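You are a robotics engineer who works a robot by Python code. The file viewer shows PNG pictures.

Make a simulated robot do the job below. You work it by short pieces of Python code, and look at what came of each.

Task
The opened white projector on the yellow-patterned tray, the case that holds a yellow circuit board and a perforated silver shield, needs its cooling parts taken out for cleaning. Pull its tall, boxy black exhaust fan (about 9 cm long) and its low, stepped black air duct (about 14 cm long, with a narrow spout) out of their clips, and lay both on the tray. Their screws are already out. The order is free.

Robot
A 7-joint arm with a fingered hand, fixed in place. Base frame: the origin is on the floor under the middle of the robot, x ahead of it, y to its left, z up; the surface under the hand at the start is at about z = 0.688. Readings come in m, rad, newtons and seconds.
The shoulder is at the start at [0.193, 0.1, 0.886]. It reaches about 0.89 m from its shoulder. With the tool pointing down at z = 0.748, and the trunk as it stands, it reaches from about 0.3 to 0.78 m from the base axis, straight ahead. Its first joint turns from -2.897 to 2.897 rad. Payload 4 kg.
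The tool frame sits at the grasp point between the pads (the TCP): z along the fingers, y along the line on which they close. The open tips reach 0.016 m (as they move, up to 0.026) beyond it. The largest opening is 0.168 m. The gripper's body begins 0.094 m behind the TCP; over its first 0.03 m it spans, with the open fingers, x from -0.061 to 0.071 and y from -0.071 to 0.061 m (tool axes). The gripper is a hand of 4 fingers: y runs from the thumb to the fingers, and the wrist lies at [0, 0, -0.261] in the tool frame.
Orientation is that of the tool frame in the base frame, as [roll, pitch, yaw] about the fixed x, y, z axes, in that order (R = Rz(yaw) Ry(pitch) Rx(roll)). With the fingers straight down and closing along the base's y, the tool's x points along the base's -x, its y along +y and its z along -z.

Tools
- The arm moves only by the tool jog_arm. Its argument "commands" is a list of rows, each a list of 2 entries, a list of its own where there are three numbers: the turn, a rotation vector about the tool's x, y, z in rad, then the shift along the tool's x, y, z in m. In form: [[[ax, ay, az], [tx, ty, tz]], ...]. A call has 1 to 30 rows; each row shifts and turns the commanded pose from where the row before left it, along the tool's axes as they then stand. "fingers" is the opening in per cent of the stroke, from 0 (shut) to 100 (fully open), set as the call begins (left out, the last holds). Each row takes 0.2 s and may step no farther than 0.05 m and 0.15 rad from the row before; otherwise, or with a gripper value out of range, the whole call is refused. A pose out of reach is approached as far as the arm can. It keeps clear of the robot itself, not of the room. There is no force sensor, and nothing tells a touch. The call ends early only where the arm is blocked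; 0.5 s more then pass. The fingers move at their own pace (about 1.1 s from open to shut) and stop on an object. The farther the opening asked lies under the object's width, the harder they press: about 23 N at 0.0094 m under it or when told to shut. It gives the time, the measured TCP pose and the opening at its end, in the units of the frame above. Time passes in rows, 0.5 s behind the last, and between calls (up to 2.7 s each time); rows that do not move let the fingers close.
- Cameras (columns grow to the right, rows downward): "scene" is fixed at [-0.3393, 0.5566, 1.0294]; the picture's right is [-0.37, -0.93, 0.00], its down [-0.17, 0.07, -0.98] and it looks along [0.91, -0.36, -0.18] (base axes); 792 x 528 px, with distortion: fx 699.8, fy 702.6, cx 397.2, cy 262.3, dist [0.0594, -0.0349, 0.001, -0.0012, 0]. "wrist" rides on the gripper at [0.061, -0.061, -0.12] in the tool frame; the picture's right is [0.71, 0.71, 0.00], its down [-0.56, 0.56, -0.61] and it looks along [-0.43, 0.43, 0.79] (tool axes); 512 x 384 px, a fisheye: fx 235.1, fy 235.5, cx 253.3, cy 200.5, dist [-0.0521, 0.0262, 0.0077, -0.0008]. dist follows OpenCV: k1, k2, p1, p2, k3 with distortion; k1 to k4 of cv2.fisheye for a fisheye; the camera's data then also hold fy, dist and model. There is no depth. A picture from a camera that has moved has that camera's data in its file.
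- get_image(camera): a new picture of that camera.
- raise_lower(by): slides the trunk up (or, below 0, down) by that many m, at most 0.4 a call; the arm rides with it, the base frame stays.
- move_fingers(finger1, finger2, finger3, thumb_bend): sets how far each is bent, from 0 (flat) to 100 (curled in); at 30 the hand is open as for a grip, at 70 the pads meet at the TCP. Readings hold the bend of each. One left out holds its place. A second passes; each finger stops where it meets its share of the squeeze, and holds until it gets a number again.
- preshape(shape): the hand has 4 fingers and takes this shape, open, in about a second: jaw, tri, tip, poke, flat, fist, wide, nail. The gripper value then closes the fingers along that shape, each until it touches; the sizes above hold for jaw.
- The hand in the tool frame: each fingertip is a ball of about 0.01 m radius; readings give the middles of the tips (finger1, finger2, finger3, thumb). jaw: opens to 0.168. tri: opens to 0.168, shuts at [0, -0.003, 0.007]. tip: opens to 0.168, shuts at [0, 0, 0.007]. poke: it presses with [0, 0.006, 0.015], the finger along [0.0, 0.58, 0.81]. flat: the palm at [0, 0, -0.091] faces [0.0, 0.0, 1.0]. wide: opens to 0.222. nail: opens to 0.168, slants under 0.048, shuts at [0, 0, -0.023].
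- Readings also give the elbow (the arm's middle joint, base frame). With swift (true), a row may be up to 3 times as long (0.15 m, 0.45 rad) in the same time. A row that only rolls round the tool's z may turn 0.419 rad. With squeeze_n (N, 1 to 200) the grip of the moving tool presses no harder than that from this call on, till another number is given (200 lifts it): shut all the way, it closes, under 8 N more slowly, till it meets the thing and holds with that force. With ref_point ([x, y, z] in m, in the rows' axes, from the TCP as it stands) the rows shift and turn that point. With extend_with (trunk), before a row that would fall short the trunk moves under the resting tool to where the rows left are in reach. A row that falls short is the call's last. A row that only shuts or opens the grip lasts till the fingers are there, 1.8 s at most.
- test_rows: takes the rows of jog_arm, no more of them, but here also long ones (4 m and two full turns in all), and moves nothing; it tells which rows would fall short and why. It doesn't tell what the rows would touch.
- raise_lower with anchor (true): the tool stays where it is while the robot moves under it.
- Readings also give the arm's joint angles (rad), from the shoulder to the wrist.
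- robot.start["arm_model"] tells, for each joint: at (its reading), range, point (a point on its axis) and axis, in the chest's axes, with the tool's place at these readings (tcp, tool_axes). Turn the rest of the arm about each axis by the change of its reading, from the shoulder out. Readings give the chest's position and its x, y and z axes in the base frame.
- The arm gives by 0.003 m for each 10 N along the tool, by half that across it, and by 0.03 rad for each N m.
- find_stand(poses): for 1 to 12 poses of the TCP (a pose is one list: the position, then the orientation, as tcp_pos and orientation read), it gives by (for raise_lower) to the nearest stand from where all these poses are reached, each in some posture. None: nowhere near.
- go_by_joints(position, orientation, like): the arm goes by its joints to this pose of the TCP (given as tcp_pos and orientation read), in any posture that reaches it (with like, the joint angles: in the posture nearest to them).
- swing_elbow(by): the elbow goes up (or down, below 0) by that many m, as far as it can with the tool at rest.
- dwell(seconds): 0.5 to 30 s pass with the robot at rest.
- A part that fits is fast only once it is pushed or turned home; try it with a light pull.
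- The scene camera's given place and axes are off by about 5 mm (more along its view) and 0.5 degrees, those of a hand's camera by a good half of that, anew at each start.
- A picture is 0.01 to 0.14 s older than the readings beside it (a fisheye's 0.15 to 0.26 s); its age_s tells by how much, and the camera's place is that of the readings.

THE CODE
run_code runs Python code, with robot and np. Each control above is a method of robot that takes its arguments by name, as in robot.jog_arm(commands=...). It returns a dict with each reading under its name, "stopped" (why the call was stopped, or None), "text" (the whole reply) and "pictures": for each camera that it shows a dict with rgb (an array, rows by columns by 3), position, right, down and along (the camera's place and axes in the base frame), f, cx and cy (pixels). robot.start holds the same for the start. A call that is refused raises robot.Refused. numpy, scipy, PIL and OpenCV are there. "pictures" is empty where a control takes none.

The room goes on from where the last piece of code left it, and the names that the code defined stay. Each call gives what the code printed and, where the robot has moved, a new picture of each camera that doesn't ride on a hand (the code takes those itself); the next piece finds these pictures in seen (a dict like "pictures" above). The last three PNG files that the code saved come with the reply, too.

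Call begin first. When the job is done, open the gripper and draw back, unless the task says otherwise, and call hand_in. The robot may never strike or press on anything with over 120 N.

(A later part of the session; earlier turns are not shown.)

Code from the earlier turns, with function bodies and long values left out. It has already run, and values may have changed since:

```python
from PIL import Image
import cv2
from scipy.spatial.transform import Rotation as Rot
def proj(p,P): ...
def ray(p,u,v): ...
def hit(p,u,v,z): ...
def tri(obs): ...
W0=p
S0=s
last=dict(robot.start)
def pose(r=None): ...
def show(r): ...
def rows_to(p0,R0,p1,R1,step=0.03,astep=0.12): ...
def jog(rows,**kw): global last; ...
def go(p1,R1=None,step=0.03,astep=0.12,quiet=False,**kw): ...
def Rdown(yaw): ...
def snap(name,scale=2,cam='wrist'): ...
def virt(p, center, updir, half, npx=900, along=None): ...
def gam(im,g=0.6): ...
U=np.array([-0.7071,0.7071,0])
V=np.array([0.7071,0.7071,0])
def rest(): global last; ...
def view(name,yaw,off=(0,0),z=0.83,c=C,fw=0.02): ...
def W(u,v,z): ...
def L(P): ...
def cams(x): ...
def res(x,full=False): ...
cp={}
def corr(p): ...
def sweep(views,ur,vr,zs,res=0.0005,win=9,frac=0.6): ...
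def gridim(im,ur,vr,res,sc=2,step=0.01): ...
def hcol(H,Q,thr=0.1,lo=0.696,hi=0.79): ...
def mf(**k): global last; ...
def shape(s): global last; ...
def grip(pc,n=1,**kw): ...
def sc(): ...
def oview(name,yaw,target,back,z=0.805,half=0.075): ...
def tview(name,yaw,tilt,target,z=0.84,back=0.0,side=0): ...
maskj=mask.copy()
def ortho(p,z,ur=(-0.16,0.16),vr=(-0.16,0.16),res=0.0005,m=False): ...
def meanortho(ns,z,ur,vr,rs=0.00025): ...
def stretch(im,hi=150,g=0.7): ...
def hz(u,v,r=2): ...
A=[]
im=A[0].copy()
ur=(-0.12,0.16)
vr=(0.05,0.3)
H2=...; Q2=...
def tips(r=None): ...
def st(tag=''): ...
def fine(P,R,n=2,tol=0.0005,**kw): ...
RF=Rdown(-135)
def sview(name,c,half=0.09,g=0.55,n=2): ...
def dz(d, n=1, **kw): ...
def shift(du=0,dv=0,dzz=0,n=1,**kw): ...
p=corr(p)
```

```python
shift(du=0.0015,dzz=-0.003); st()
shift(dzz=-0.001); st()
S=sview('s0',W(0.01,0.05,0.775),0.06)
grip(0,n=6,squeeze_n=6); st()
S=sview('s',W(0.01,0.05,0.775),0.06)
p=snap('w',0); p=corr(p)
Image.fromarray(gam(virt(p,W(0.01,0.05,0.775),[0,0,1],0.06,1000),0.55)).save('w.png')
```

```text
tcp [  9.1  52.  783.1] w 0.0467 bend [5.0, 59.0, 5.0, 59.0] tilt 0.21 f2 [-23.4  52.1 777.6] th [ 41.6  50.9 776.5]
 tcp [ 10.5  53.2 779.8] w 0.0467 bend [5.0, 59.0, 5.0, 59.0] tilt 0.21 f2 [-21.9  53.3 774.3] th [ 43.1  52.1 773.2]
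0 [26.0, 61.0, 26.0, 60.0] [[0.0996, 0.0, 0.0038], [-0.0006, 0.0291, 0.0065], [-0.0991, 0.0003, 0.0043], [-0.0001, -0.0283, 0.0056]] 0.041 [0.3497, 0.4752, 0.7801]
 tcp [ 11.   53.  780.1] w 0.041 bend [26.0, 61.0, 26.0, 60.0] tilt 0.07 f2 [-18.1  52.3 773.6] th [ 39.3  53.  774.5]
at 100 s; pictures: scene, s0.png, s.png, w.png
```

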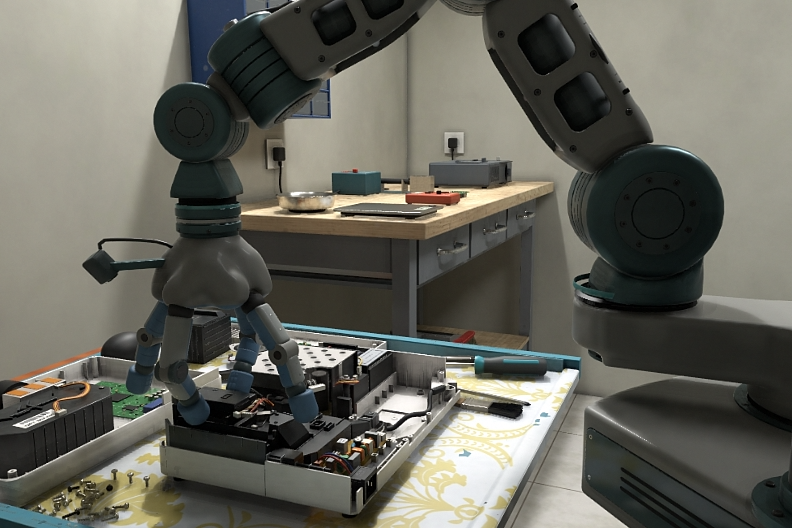

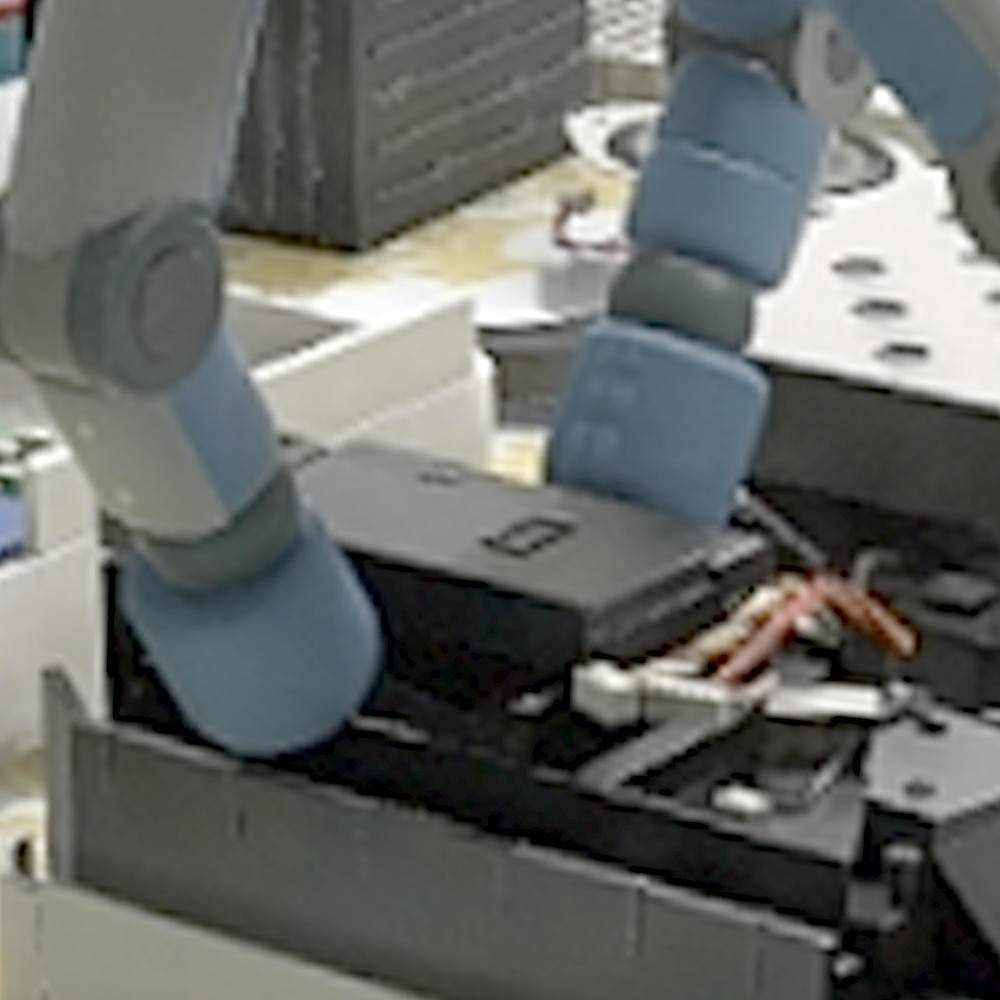

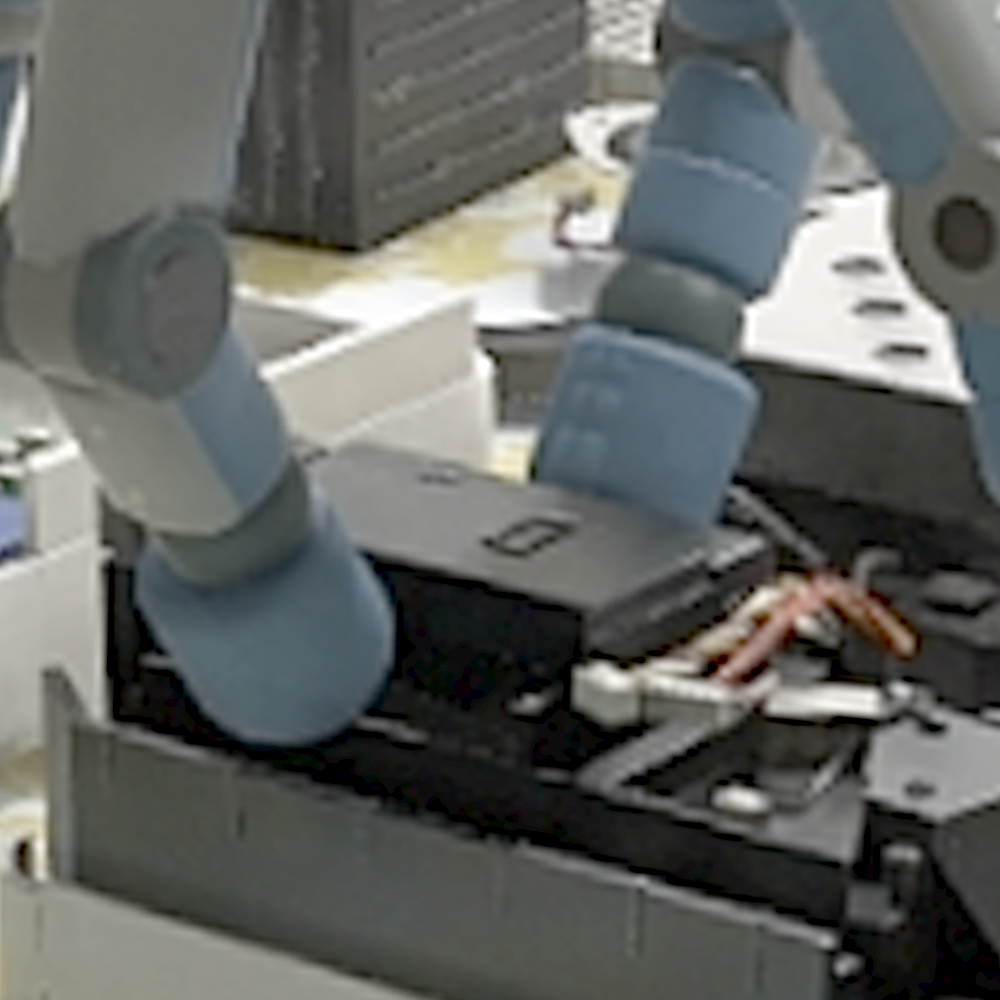

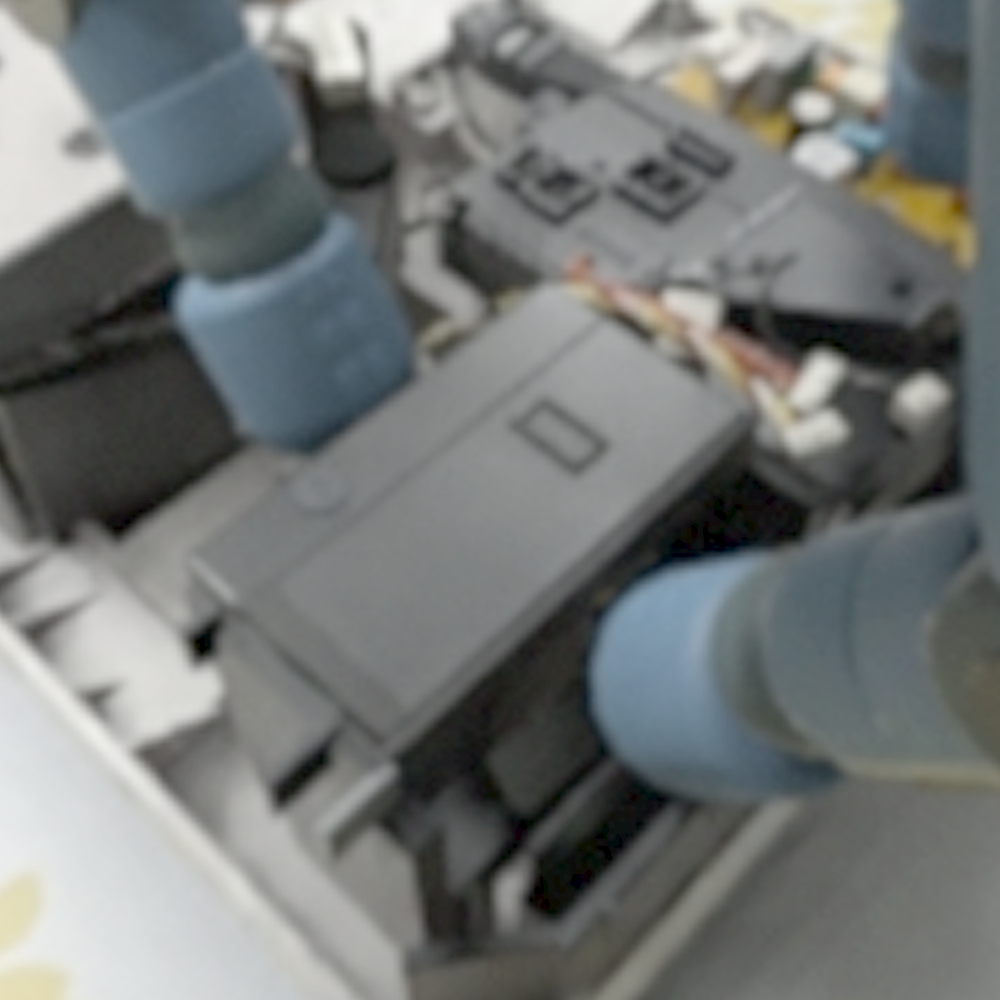

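```python
grip(0,n=3,squeeze_n=15); st()
grip(0,n=3,squeeze_n=200); st()
print((tips()*1000).round(1))
S=sview('s',W(0.01,0.03,0.775),0.1)
```

```text
0 [27.0, 61.0, 27.0, 60.0] [[0.098, 0.0003, 0.0055], [-0.0006, 0.0291, 0.0065], [-0.0978, 0.0005, 0.0043], [-0.0006, -0.0281, 0.0058]] 0.0406 [0.3494, 0.4746, 0.7817]
 tcp [ 10.7  52.3 781.7] w 0.0406 bend [27.0, 61.0, 27.0, 60.0] tilt 0.15 f2 [-18.3  51.8 775.1] th [ 38.9  51.7 776. ]
0 [27.0, 61.0, 27.0, 60.0] [[0.0972, 0.0007, 0.0046], [-0.0005, 0.0284, 0.0057], [-0.0961, 0.0001, 0.0047], [-0.0006, -0.0281, 0.0058]] 0.0407 [0.3494, 0.4746, 0.7816]
 tcp [ 10.7  52.3 781.6] w 0.0407 bend [27.0, 61.0, 27.0, 60.0] tilt 0.15 f2 [-17.6  51.9 775.8] th [ 38.9  51.7 775.9]
[[ 10.2 149.5 777. ]
 [-17.6  51.9 775.8]
 [ 10.5 -43.8 776.9]
 [ 38.9  51.7 775.9]]
at 104 s; pictures: scene, s.png
```

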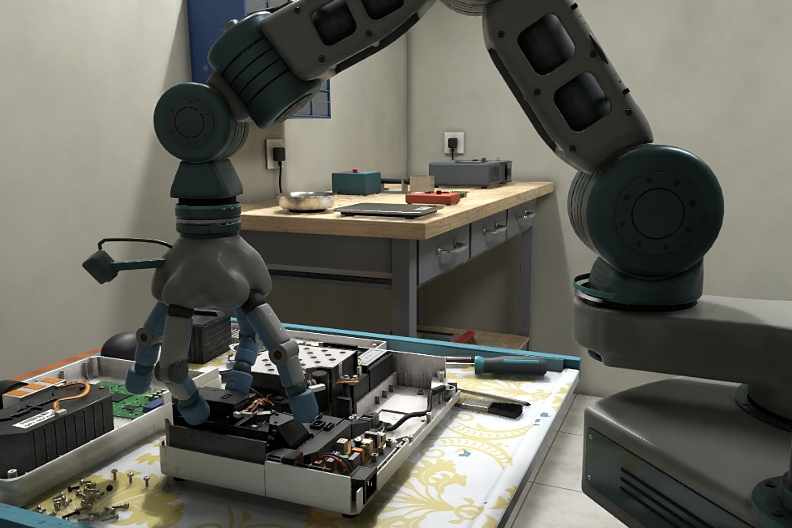

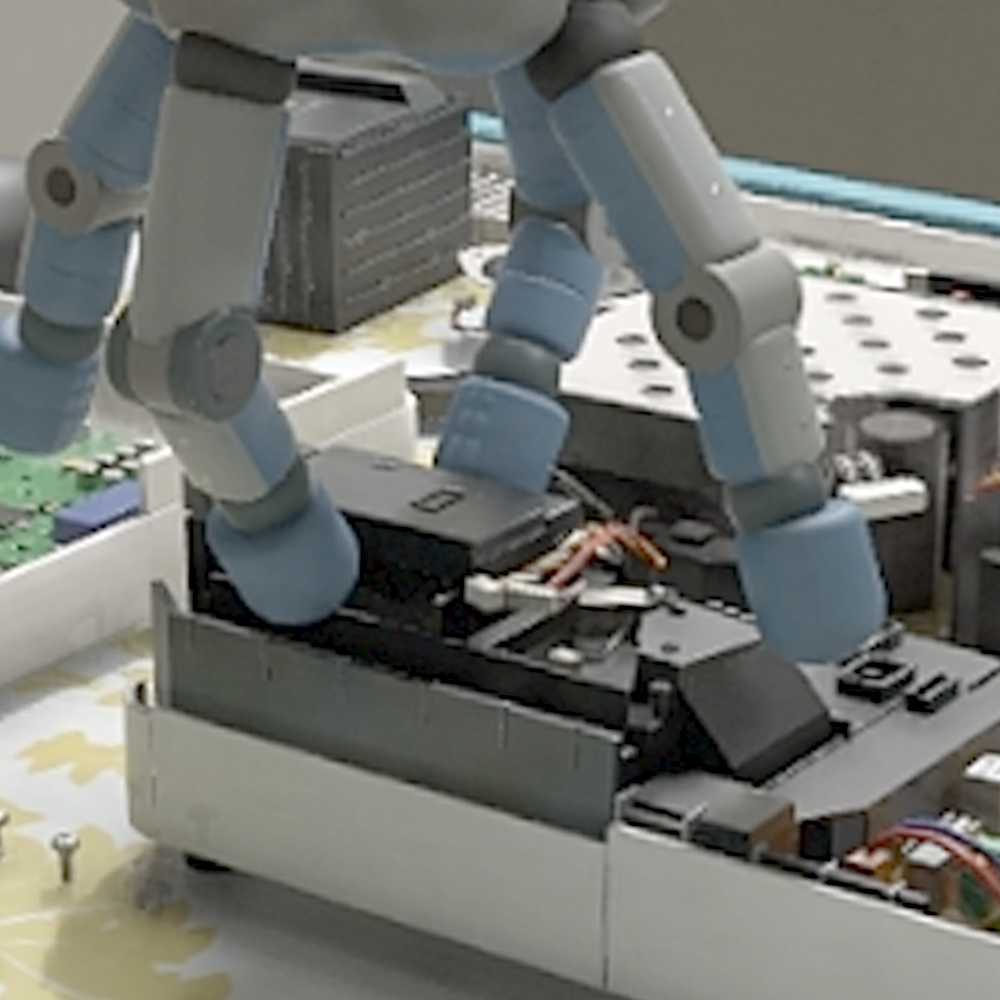

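```python
for i in range(4):
    dz(0.002); st(i)
    if last['width']<0.034: break
S=sview('s',W(0.01,0.05,0.775),0.08)
```

```text
0 tcp [ 10.3  52.3 782. ] w 0.0405 bend [27.0, 62.0, 27.0, 60.0] tilt 0.07 f2 [-16.9  52.5 777. ] th [ 39.1  52.7 775.9]
1 tcp [ 11.1  52.4 781.7] w 0.0404 bend [27.0, 62.0, 27.0, 60.0] tilt 0.03 f2 [-15.6  52.3 777.2] th [ 39.9  52.7 775.6]
2 tcp [ 10.8  52.1 783.3] w 0.0405 bend [27.0, 62.0, 27.0, 60.0] tilt 0.07 f2 [-15.9  52.1 778.8] th [ 38.6  52.4 777.1]
3 tcp [ 10.6  53.7 785.2] w 0.0404 bend [27.0, 62.0, 27.0, 61.0] tilt 0.09 f2 [-16.7  53.2 780.9] th [ 38.4  54.1 779. ]
at 110 s; pictures: scene, s.png
```

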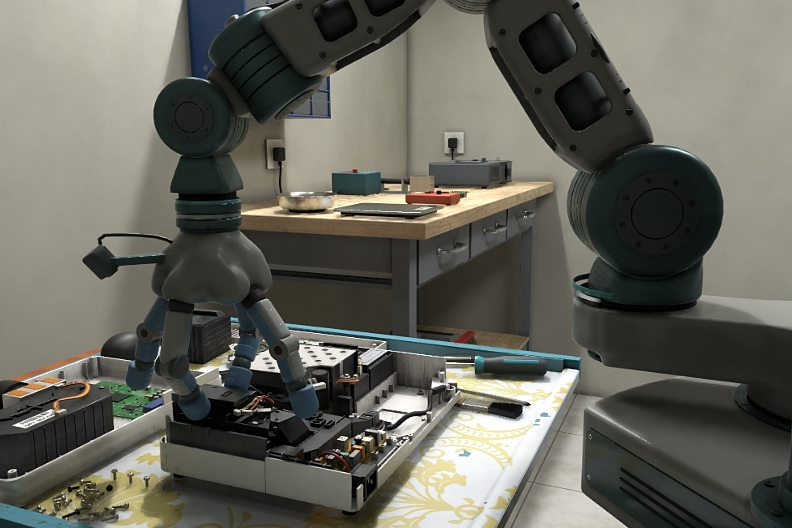

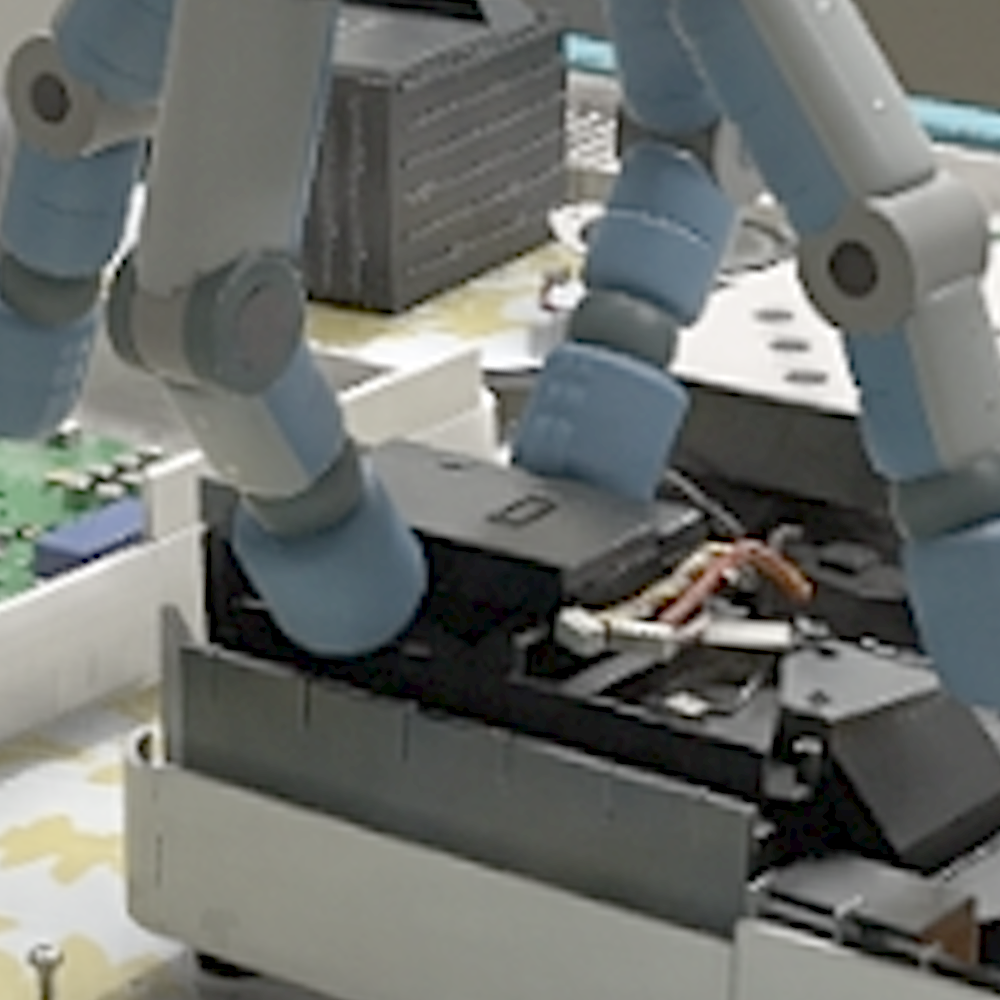

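```python
def track(A,B,pts,w=10):
    a=cv2.cvtColor(A,cv2.COLOR_RGB2GRAY);b=cv2.cvtColor(B,cv2.COLOR_RGB2GRAY)
    p0=np.array(list(pts.values()),np.float32)[:,None]
    p1,s_,e=cv2.calcOpticalFlowPyrLK(a,b,p0,None,winSize=(2*w+1,2*w+1),maxLevel=1)
    return {k:np.round(q-p_,1).ravel().tolist() for k,q,p_ in zip(pts,p1,p0)}
PT=dict(cornerFar=(165,470),cornerNear=(358,503),seam=(266,465),rear=(440,378),rear2=(452,392),shield=(330,358),board=(365,445),fanmark=(226,396),duct=(320,424),ref=(480,365))
def chk():
    S=sc(); d=track(S0['rgb'],S['rgb'],PT,7); print({k:[round(x,1) for x in v] for k,v in d.items()}); return S
S=chk()
a=S0['rgb'][330:528,140:480];b=S['rgb'][330:528,140:480]
Image.fromarray(gam(np.vstack([a,b]),0.6)).resize((1360,1584),Image.BICUBIC).save('cmp.png')
```

```text
{'cornerFar': [0.5, -2.1], 'cornerNear': [0.5, -3.2], 'seam': [0.5, -3.4], 'rear': [0.3, 0.1], 'rear2': [0.1, 0.2], 'shield': [0.6, -1.0], 'board': [0.4, -2.2], 'fanmark': [-25.9, -7.2], 'duct': [0.6, -2.2], 'ref': [0.0, 0.0]}
at 112 s; pictures: cmp.png
```

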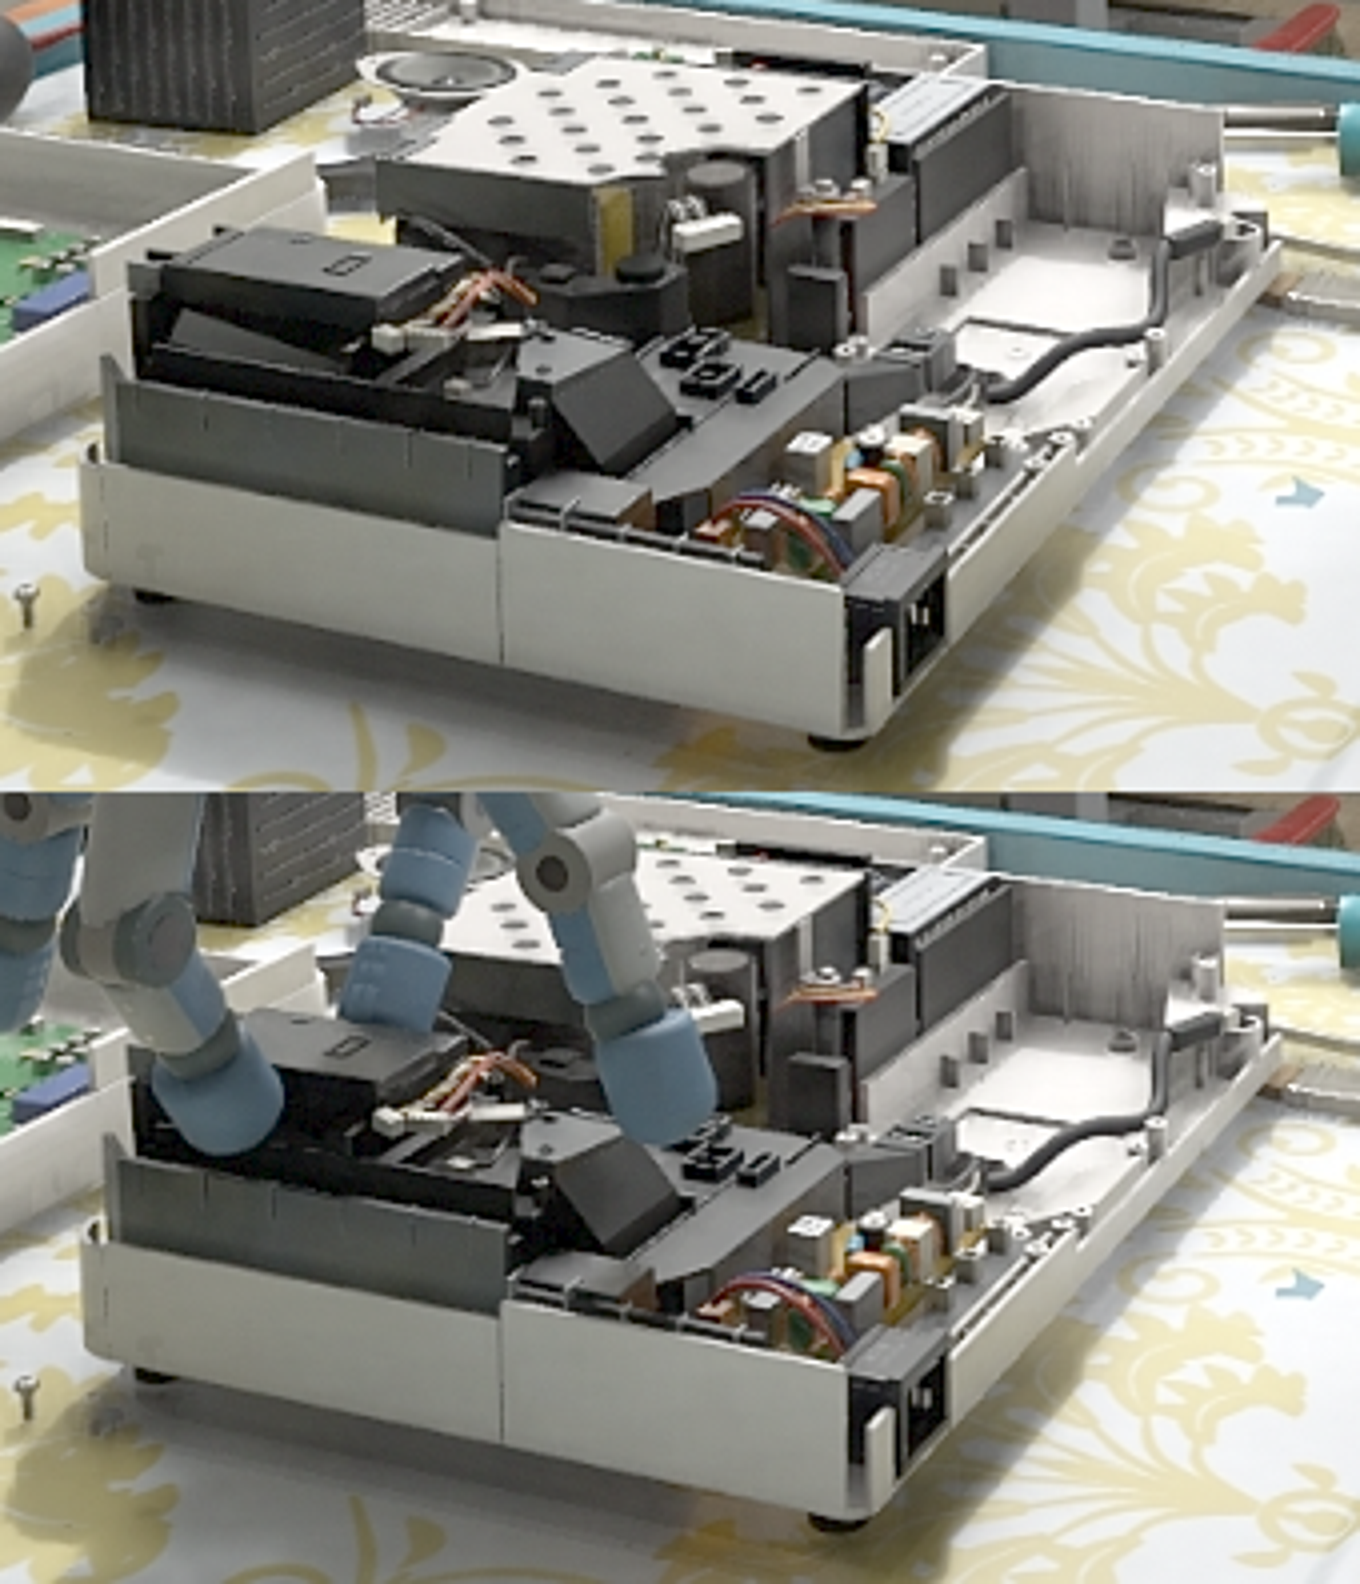

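```python
dz(-0.007,5); st()
chk()
grip(27,n=3); st()
chk()
S=sview('s',W(0.01,0.05,0.775),0.06)
```

```text
tcp [ 10.   53.5 784.2] w 0.0389 bend [27.0, 63.0, 27.0, 61.0] tilt 0.15 f2 [-14.5  52.8 779.2] th [ 34.2  54.1 781.3]
{'cornerFar': [-0.4, -0.0], 'cornerNear': [0.3, -0.1], 'seam': [0.2, 0.3], 'rear': [-0.3, 0.1], 'rear2': [-0.2, 0.0], 'shield': [-0.0, 0.1], 'board': [0.2, 0.2], 'fanmark': [-26.4, -6.3], 'duct': [-0.0, 0.1], 'ref': [-0.0, -0.0]}
27 [26.0, 61.0, 26.0, 60.0] [[0.0987, -0.0003, 0.0041], [0.0003, 0.0286, 0.0046], [-0.0996, 0.0005, 0.004], [0.0007, -0.0277, 0.0054]] 0.0444 [0.3501, 0.4748, 0.7815]
 tcp [ 10.4  53.  781.5] w 0.0444 bend [26.0, 61.0, 26.0, 60.0] tilt 0.03 f2 [-18.2  53.3 776.9] th [ 38.1  53.7 776.1]
{'cornerFar': [-0.4, -0.0], 'cornerNear': [0.3, -0.1], 'seam': [0.2, 0.3], 'rear': [-0.3, 0.1], 'rear2': [-0.2, 0.0], 'shield': [-0.0, 0.1], 'board': [0.2, 0.2], 'fanmark': [-14.1, -1.8], 'duct': [0.0, 0.1], 'ref': [-0.0, -0.0]}
at 117 s; pictures: scene, s.png
```

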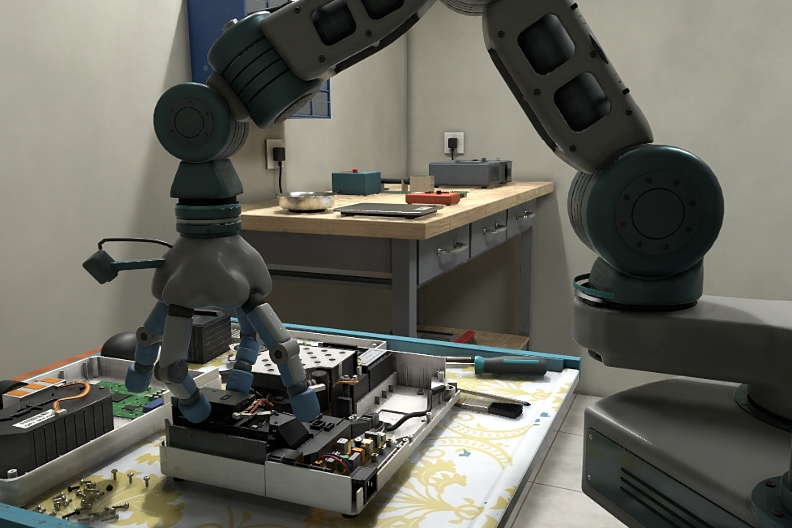

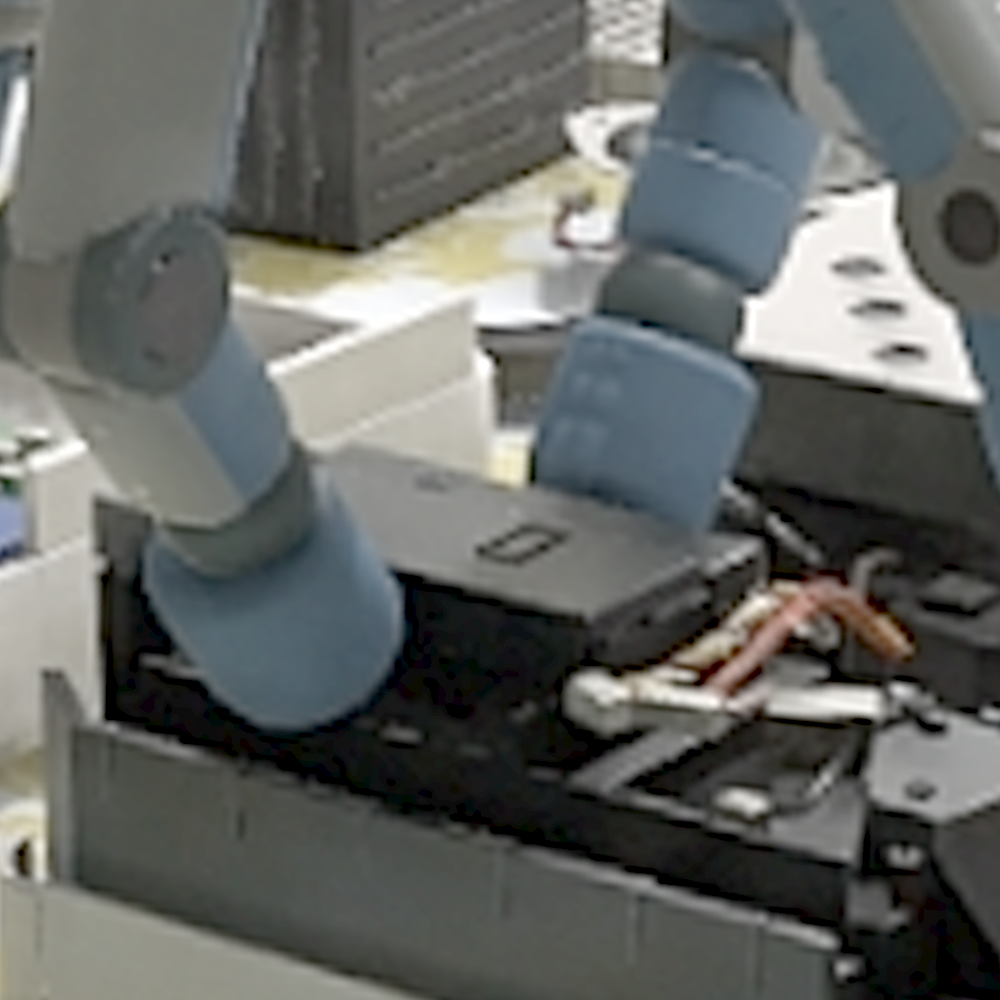

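```python
grip(31,n=4); st()
grip(31,n=2); st()
S=sview('s',W(0.01,0.05,0.775),0.06)
dz(0.03,3); st(); rest()
p=corr(snap('w',0)); p['mask']=np.full((384,512),255,np.uint8)
ur=(-0.04,0.065);vr=(-0.005,0.11)
a=gridim(stretch(ortho(p,0.778,ur,vr,0.00025)),ur,vr,0.00025)
b=gridim(stretch(ortho(cp['b3'],0.778,ur,vr,0.00025)),ur,vr,0.00025)
Image.fromarray(np.hstack([a,b])).save('fan.png')
S=sc()
a=S0['rgb'][370:460,150:330];b=S['rgb'][370:460,150:330]
Image.fromarray(gam(np.vstack([a,b]),0.55)).resize((1260,1260),Image.BICUBIC).save('cmp.png')
```

```text
31 [6.0, 58.0, 6.0, 58.0] [[0.1226, 0.0002, -0.014], [-0.0001, 0.0359, 0.0072], [-0.123, -0.0005, -0.0132], [-0.0001, -0.0363, 0.0067]] 0.0523 [0.3499, 0.475, 0.7814]
 tcp [ 10.7  53.  781.4] w 0.0523 bend [6.0, 58.0, 6.0, 58.0] tilt 0.03 f2 [-25.2  52.8 774.2] th [ 47.   52.9 774.7]
31 [5.0, 58.0, 5.0, 58.0] [[0.1237, -0.0002, -0.013], [-0.0001, 0.0359, 0.0072], [-0.1247, -0.0008, -0.013], [0.0004, -0.0342, 0.0067]] 0.0519 [0.35, 0.475, 0.7815]
 tcp [ 10.6  53.  781.5] w 0.0519 bend [5.0, 58.0, 5.0, 58.0] tilt 0.03 f2 [-25.3  52.9 774.3] th [ 44.8  53.4 774.8]
 tcp [ 10.5  52.  811.2] w 0.0519 bend [5.0, 58.0, 5.0, 58.0] tilt 0.15 f2 [-25.4  51.9 803.9] th [ 44.7  52.5 804.6]
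at 120 s; pictures: scene, s.png, fan.png, cmp.png
```

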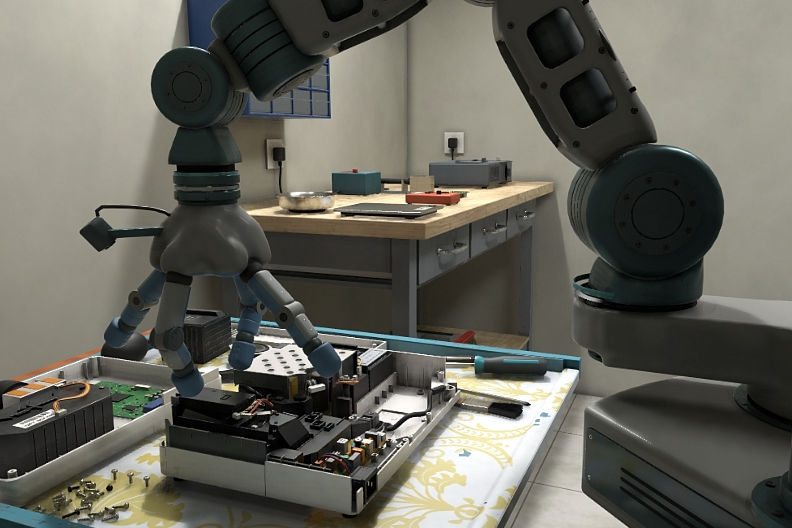

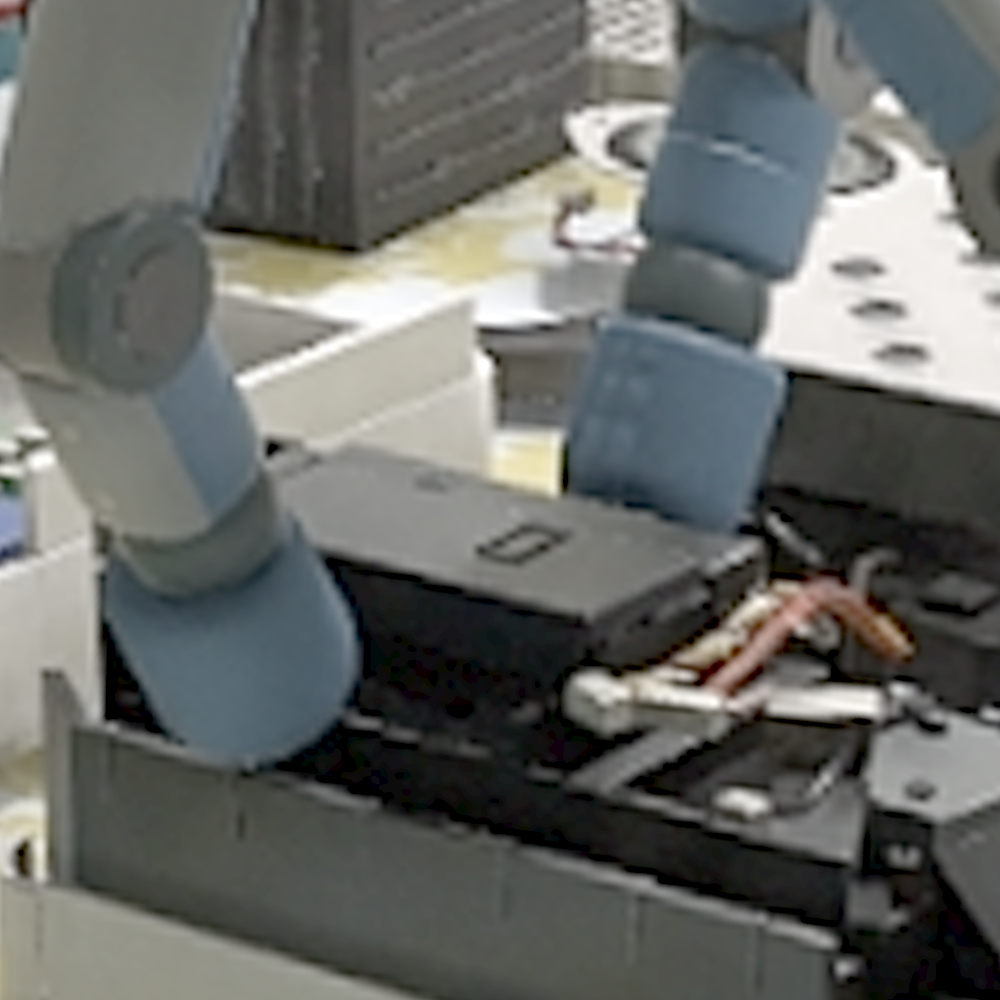

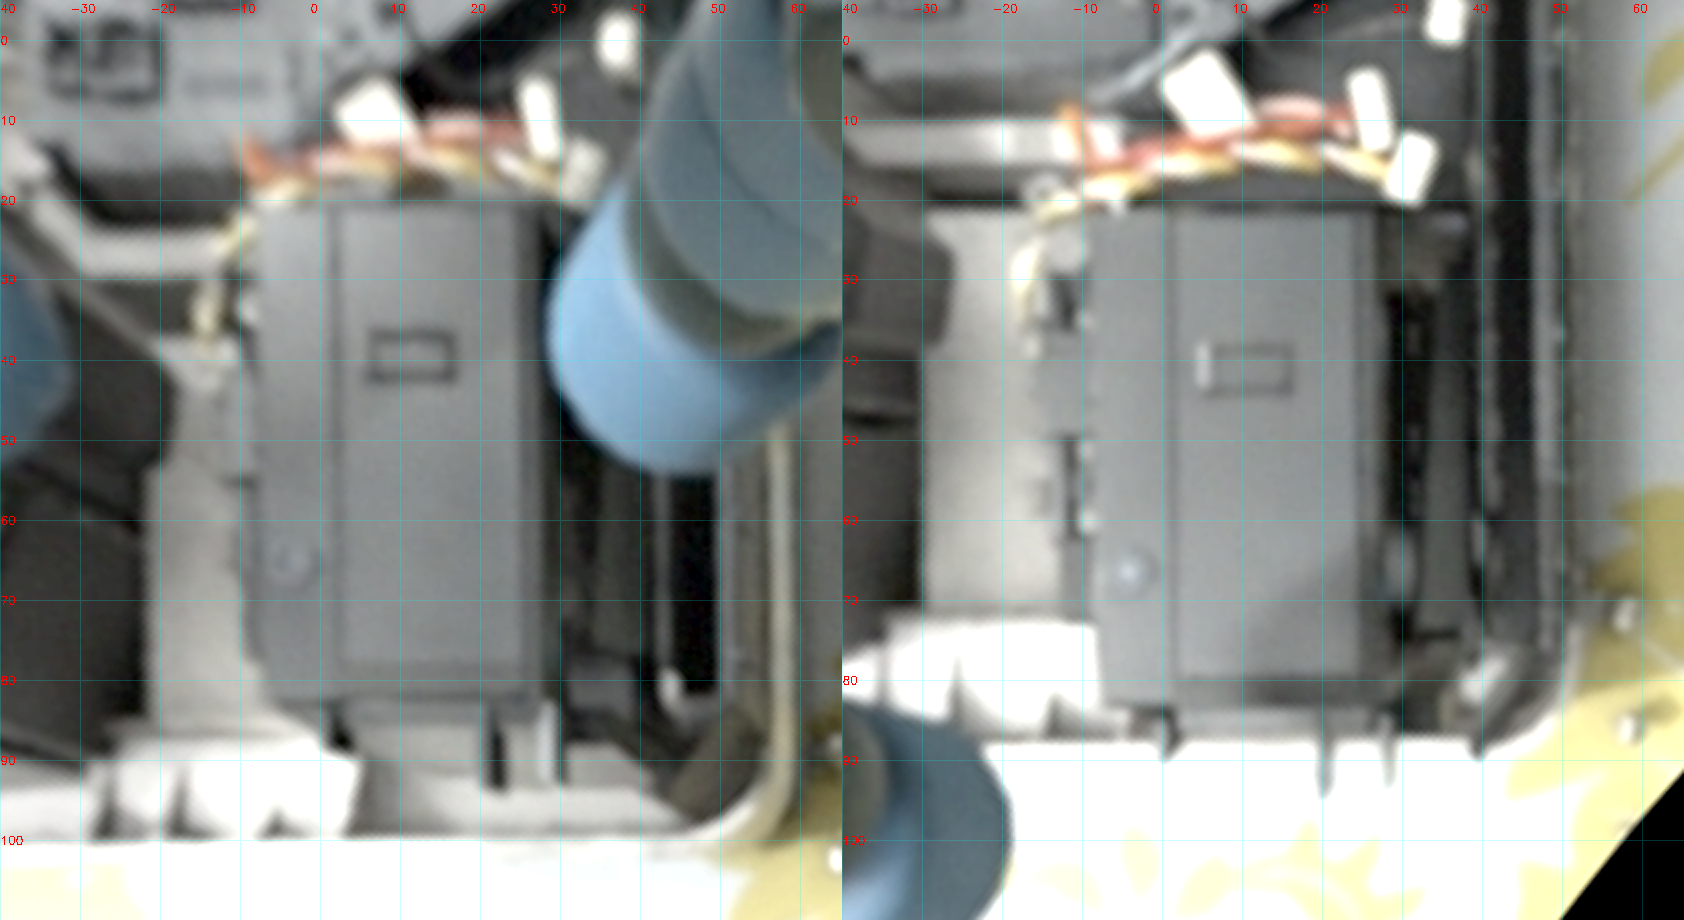

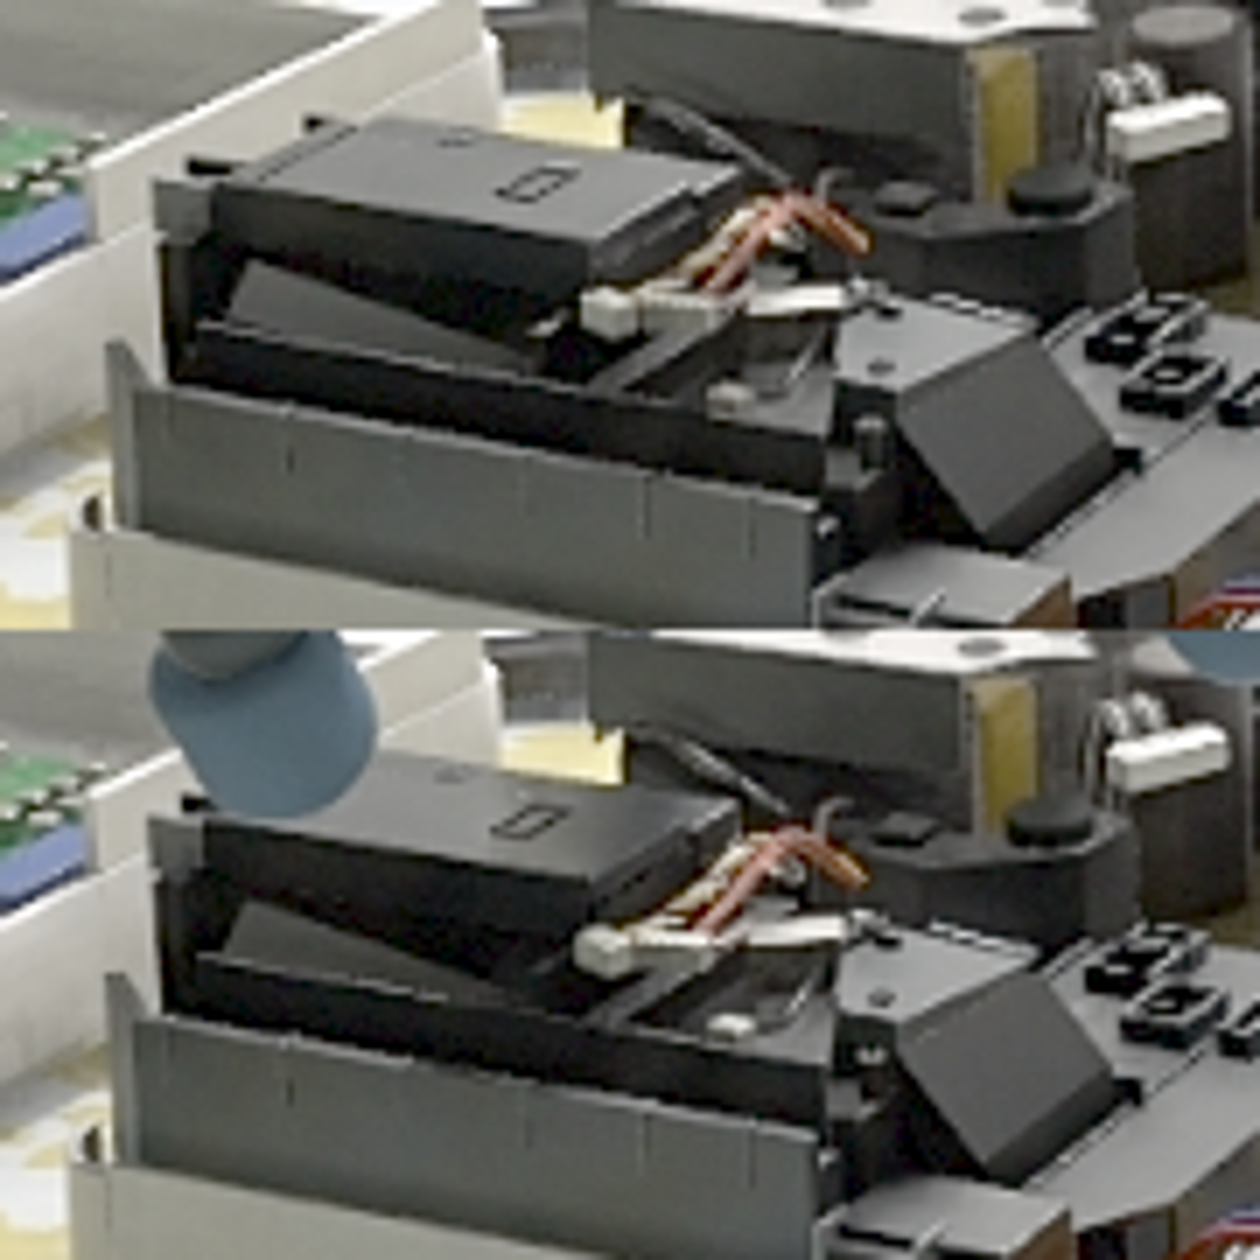

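```python
# lean so that the -u tip is lower
Rt=Rot.from_rotvec(V*np.radians(4)).as_matrix()
print('U after',Rt@U)
if (Rt@U)[2]<0: Rt=Rt.T
RF2=Rt@Rdown(-135)
go(W(0.0095,0.051,0.795),RF2,fingers=26); fine(W(0.0095,0.051,0.790),RF2,3); grip(26,n=3); st()
for i in range(7):
    dz(-0.002); st(i)
S=sview('s',W(0.01,0.05,0.775),0.06)
```

```text
U after [-0.70537757  0.70537757  0.06975514]
t 120.5 pos [0.3488, 0.4734, 0.7953] ori [-3.072, 0.002, 0.785] w 0.0448 bend [5.0, 61.0, 5.0, 60.0] stopped None
fine tcp [  9.6  50.5 790.3] w 0.0436 bend [5.0, 60.0, 5.0, 60.0] tilt 3.9 f2 [-20.6  50.9 782.5] th [ 41.   50.7 785.1]
26 [5.0, 60.0, 5.0, 60.0] [[0.1236, -0.0003, -0.013], [0.0004, 0.0307, 0.0057], [-0.1232, -0.0003, -0.0126], [0.0002, -0.031, 0.0073]] 0.0436 [0.3491, 0.4726, 0.7901]
 tcp [  9.5  50.7 790.1] w 0.0436 bend [5.0, 60.0, 5.0, 60.0] tilt 3.88 f2 [-20.7  51.1 782.3] th [ 41.   51.  784.9]
0 tcp [ 10.6  51.9 788.1] w 0.0436 bend [5.0, 60.0, 5.0, 60.0] tilt 3.88 f2 [-19.6  52.3 780.3] th [ 42.   52.2 782.9]
1 tcp [  9.5  52.4 785. ] w 0.0436 bend [5.0, 60.0, 5.0, 60.0] tilt 3.88 f2 [-20.7  52.8 777.2] th [ 41.   52.7 779.8]
2 tcp [ 10.4  53.4 784. ] w 0.0436 bend [5.0, 60.0, 5.0, 60.0] tilt 3.88 f2 [-19.9  53.8 776.2] th [ 41.8  53.7 778.8]
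3 tcp [  9.6  51.2 781.5] w 0.0436 bend [5.0, 60.0, 5.0, 60.0] tilt 3.88 f2 [-20.6  51.6 773.7] th [ 41.   51.5 776.3]
4 tcp [  9.3  51.8 780.5] w 0.0436 bend [5.0, 60.0, 5.0, 60.0] tilt 3.88 f2 [-21.   52.2 772.7] th [ 40.7  52.1 775.3]
5 tcp [  9.5  51.3 780.2] w 0.0441 bend [5.0, 60.0, 5.0, 60.0] tilt 3.96 f2 [-20.8  51.8 772.4] th [ 40.9  51.6 775. ]
6 tcp [  9.3  51.3 780.1] w 0.0447 bend [5.0, 60.0, 5.0, 60.0] tilt 3.85 f2 [-20.9  51.8 772.4] th [ 40.8  51.6 774.9]
at 126 s; pictures: scene, s.png
```

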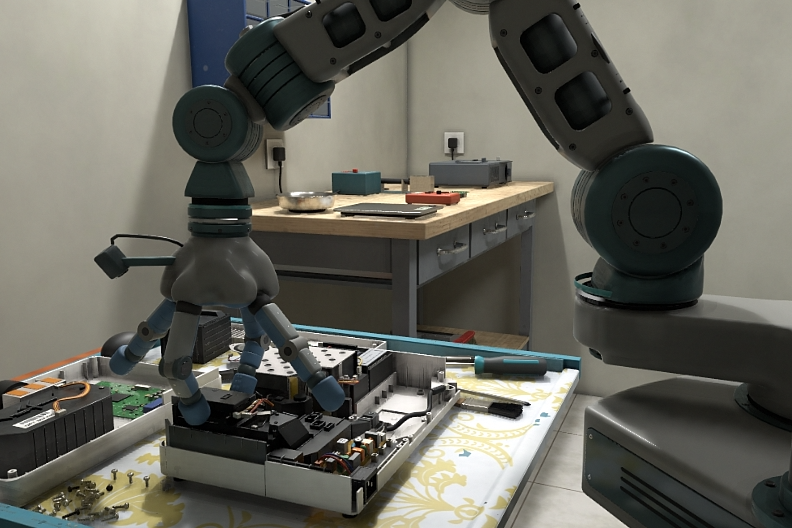

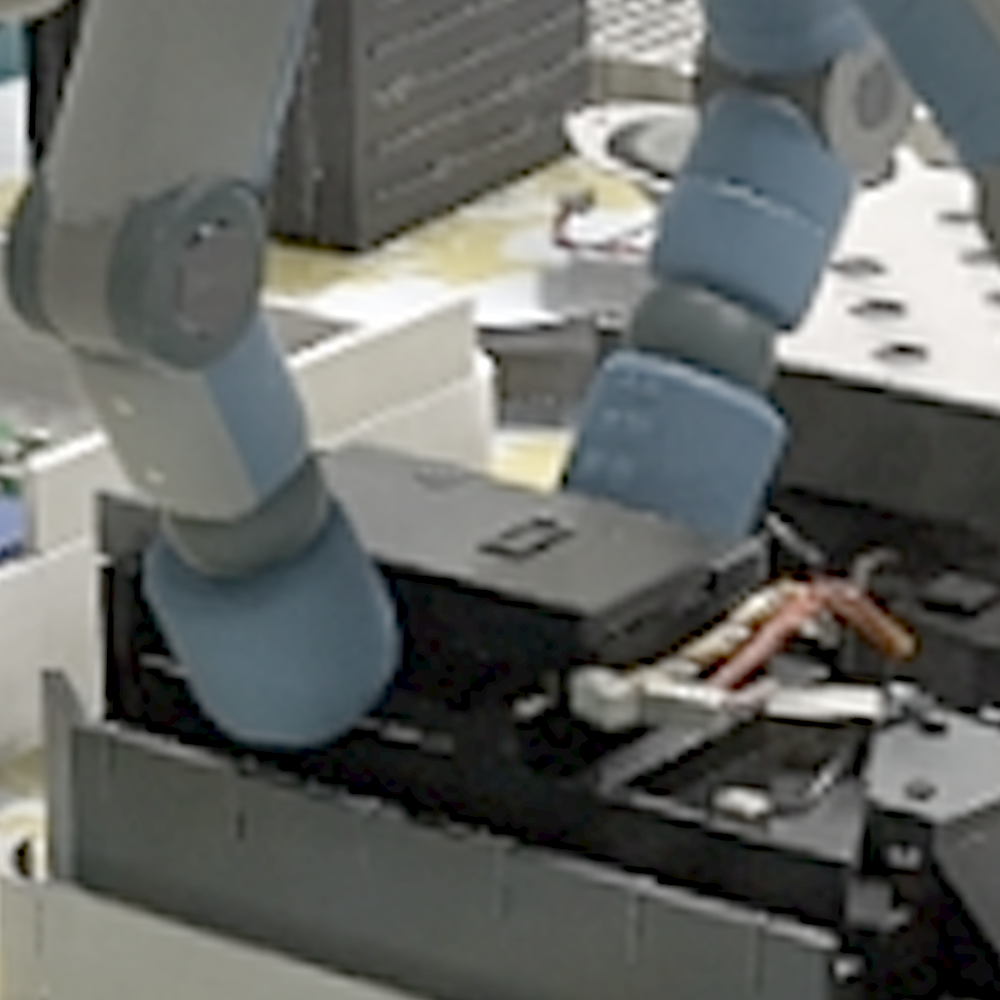

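```python
dz(0.0033); st()
grip(0,n=5,squeeze_n=14); st()
PT['cable']=(262,403); PT['fanmark']=(228,397)
chk()
for i in range(3):
    dz(0.002); st(i); S=chk()
S=sview('s',W(0.01,0.05,0.775),0.06)
```

```text
tcp [  7.9  52.2 780.7] w 0.043 bend [5.0, 59.0, 5.0, 60.0] tilt 3.84 f2 [-23.1  52.2 771. ] th [ 39.3  52.4 775.5]
0 [24.0, 59.0, 24.0, 61.0] [[0.1008, 0.0, 0.0027], [-0.0001, 0.0316, 0.0076], [-0.1014, -0.0002, 0.0033], [-0.0004, -0.029, 0.0072]] 0.0415 [0.351, 0.4727, 0.7806]
 tcp [  8.3  52.1 780.6] w 0.0415 bend [24.0, 59.0, 24.0, 61.0] tilt 3.77 f2 [-22.8  52.2 770.9] th [ 37.7  51.7 775.3]
{'cornerFar': [-0.4, -0.0], 'cornerNear': [0.3, -0.0], 'seam': [0.2, 0.3], 'rear': [-0.3, 0.1], 'rear2': [-0.2, 0.0], 'shield': [-0.0, 0.1], 'board': [0.2, 0.2], 'fanmark': [22.0, -9.3], 'duct': [-0.0, 0.1], 'ref': [0.0, 0.0], 'cable': [0.1, 0.2]}
0 tcp [  8.3  52.1 780.6] w 0.0414 bend [26.0, 59.0, 26.0, 61.0] tilt 3.71 f2 [-22.8  52.1 771. ] th [ 37.7  51.7 775.3]
{'cornerFar': [-0.4, -0.0], 'cornerNear': [0.3, -0.1], 'seam': [0.2, 0.3], 'rear': [-0.3, 0.1], 'rear2': [-0.2, 0.0], 'shield': [-0.0, 0.1], 'board': [0.2, 0.2], 'fanmark': [21.6, -9.1], 'duct': [0.0, 0.1], 'ref': [-0.0, -0.0], 'cable': [0.0, 0.2]}
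1 tcp [  8.3  52.2 780.8] w 0.0407 bend [26.0, 59.0, 26.0, 61.0] tilt 3.7 f2 [-22.7  52.2 771.2] th [ 37.7  51.7 775.5]
{'cornerFar': [-0.4, -0.1], 'cornerNear': [0.4, -0.2], 'seam': [0.3, 0.3], 'rear': [-0.3, 0.1], 'rear2': [-0.2, 0.0], 'shield': [-0.0, 0.1], 'board': [0.2, 0.2], 'fanmark': [21.4, -9.0], 'duct': [0.0, 0.1], 'ref': [-0.0, -0.0], 'cable': [0.1, 0.2]}
2 tcp [  9.1  51.4 784.6] w 0.0391 bend [26.0, 60.0, 26.0, 61.0] tilt 3.83 f2 [-21.3  51.2 775.8] th [ 34.9  51.1 781.5]
{'cornerFar': [-0.6, 0.1], 'cornerNear': [0.3, 0.1], 'seam': [0.2, 0.4], 'rear': [-0.4, 0.1], 'rear2': [-0.3, 0.1], 'shield': [-0.2, 0.1], 'board': [-0.0, 0.3], 'fanmark': [-11.2, -3.6], 'duct': [-0.2, 0.2], 'ref': [0.0, -0.0], 'cable': [-1.2, -1.9]}
at 130 s; pictures: scene, s.png
```

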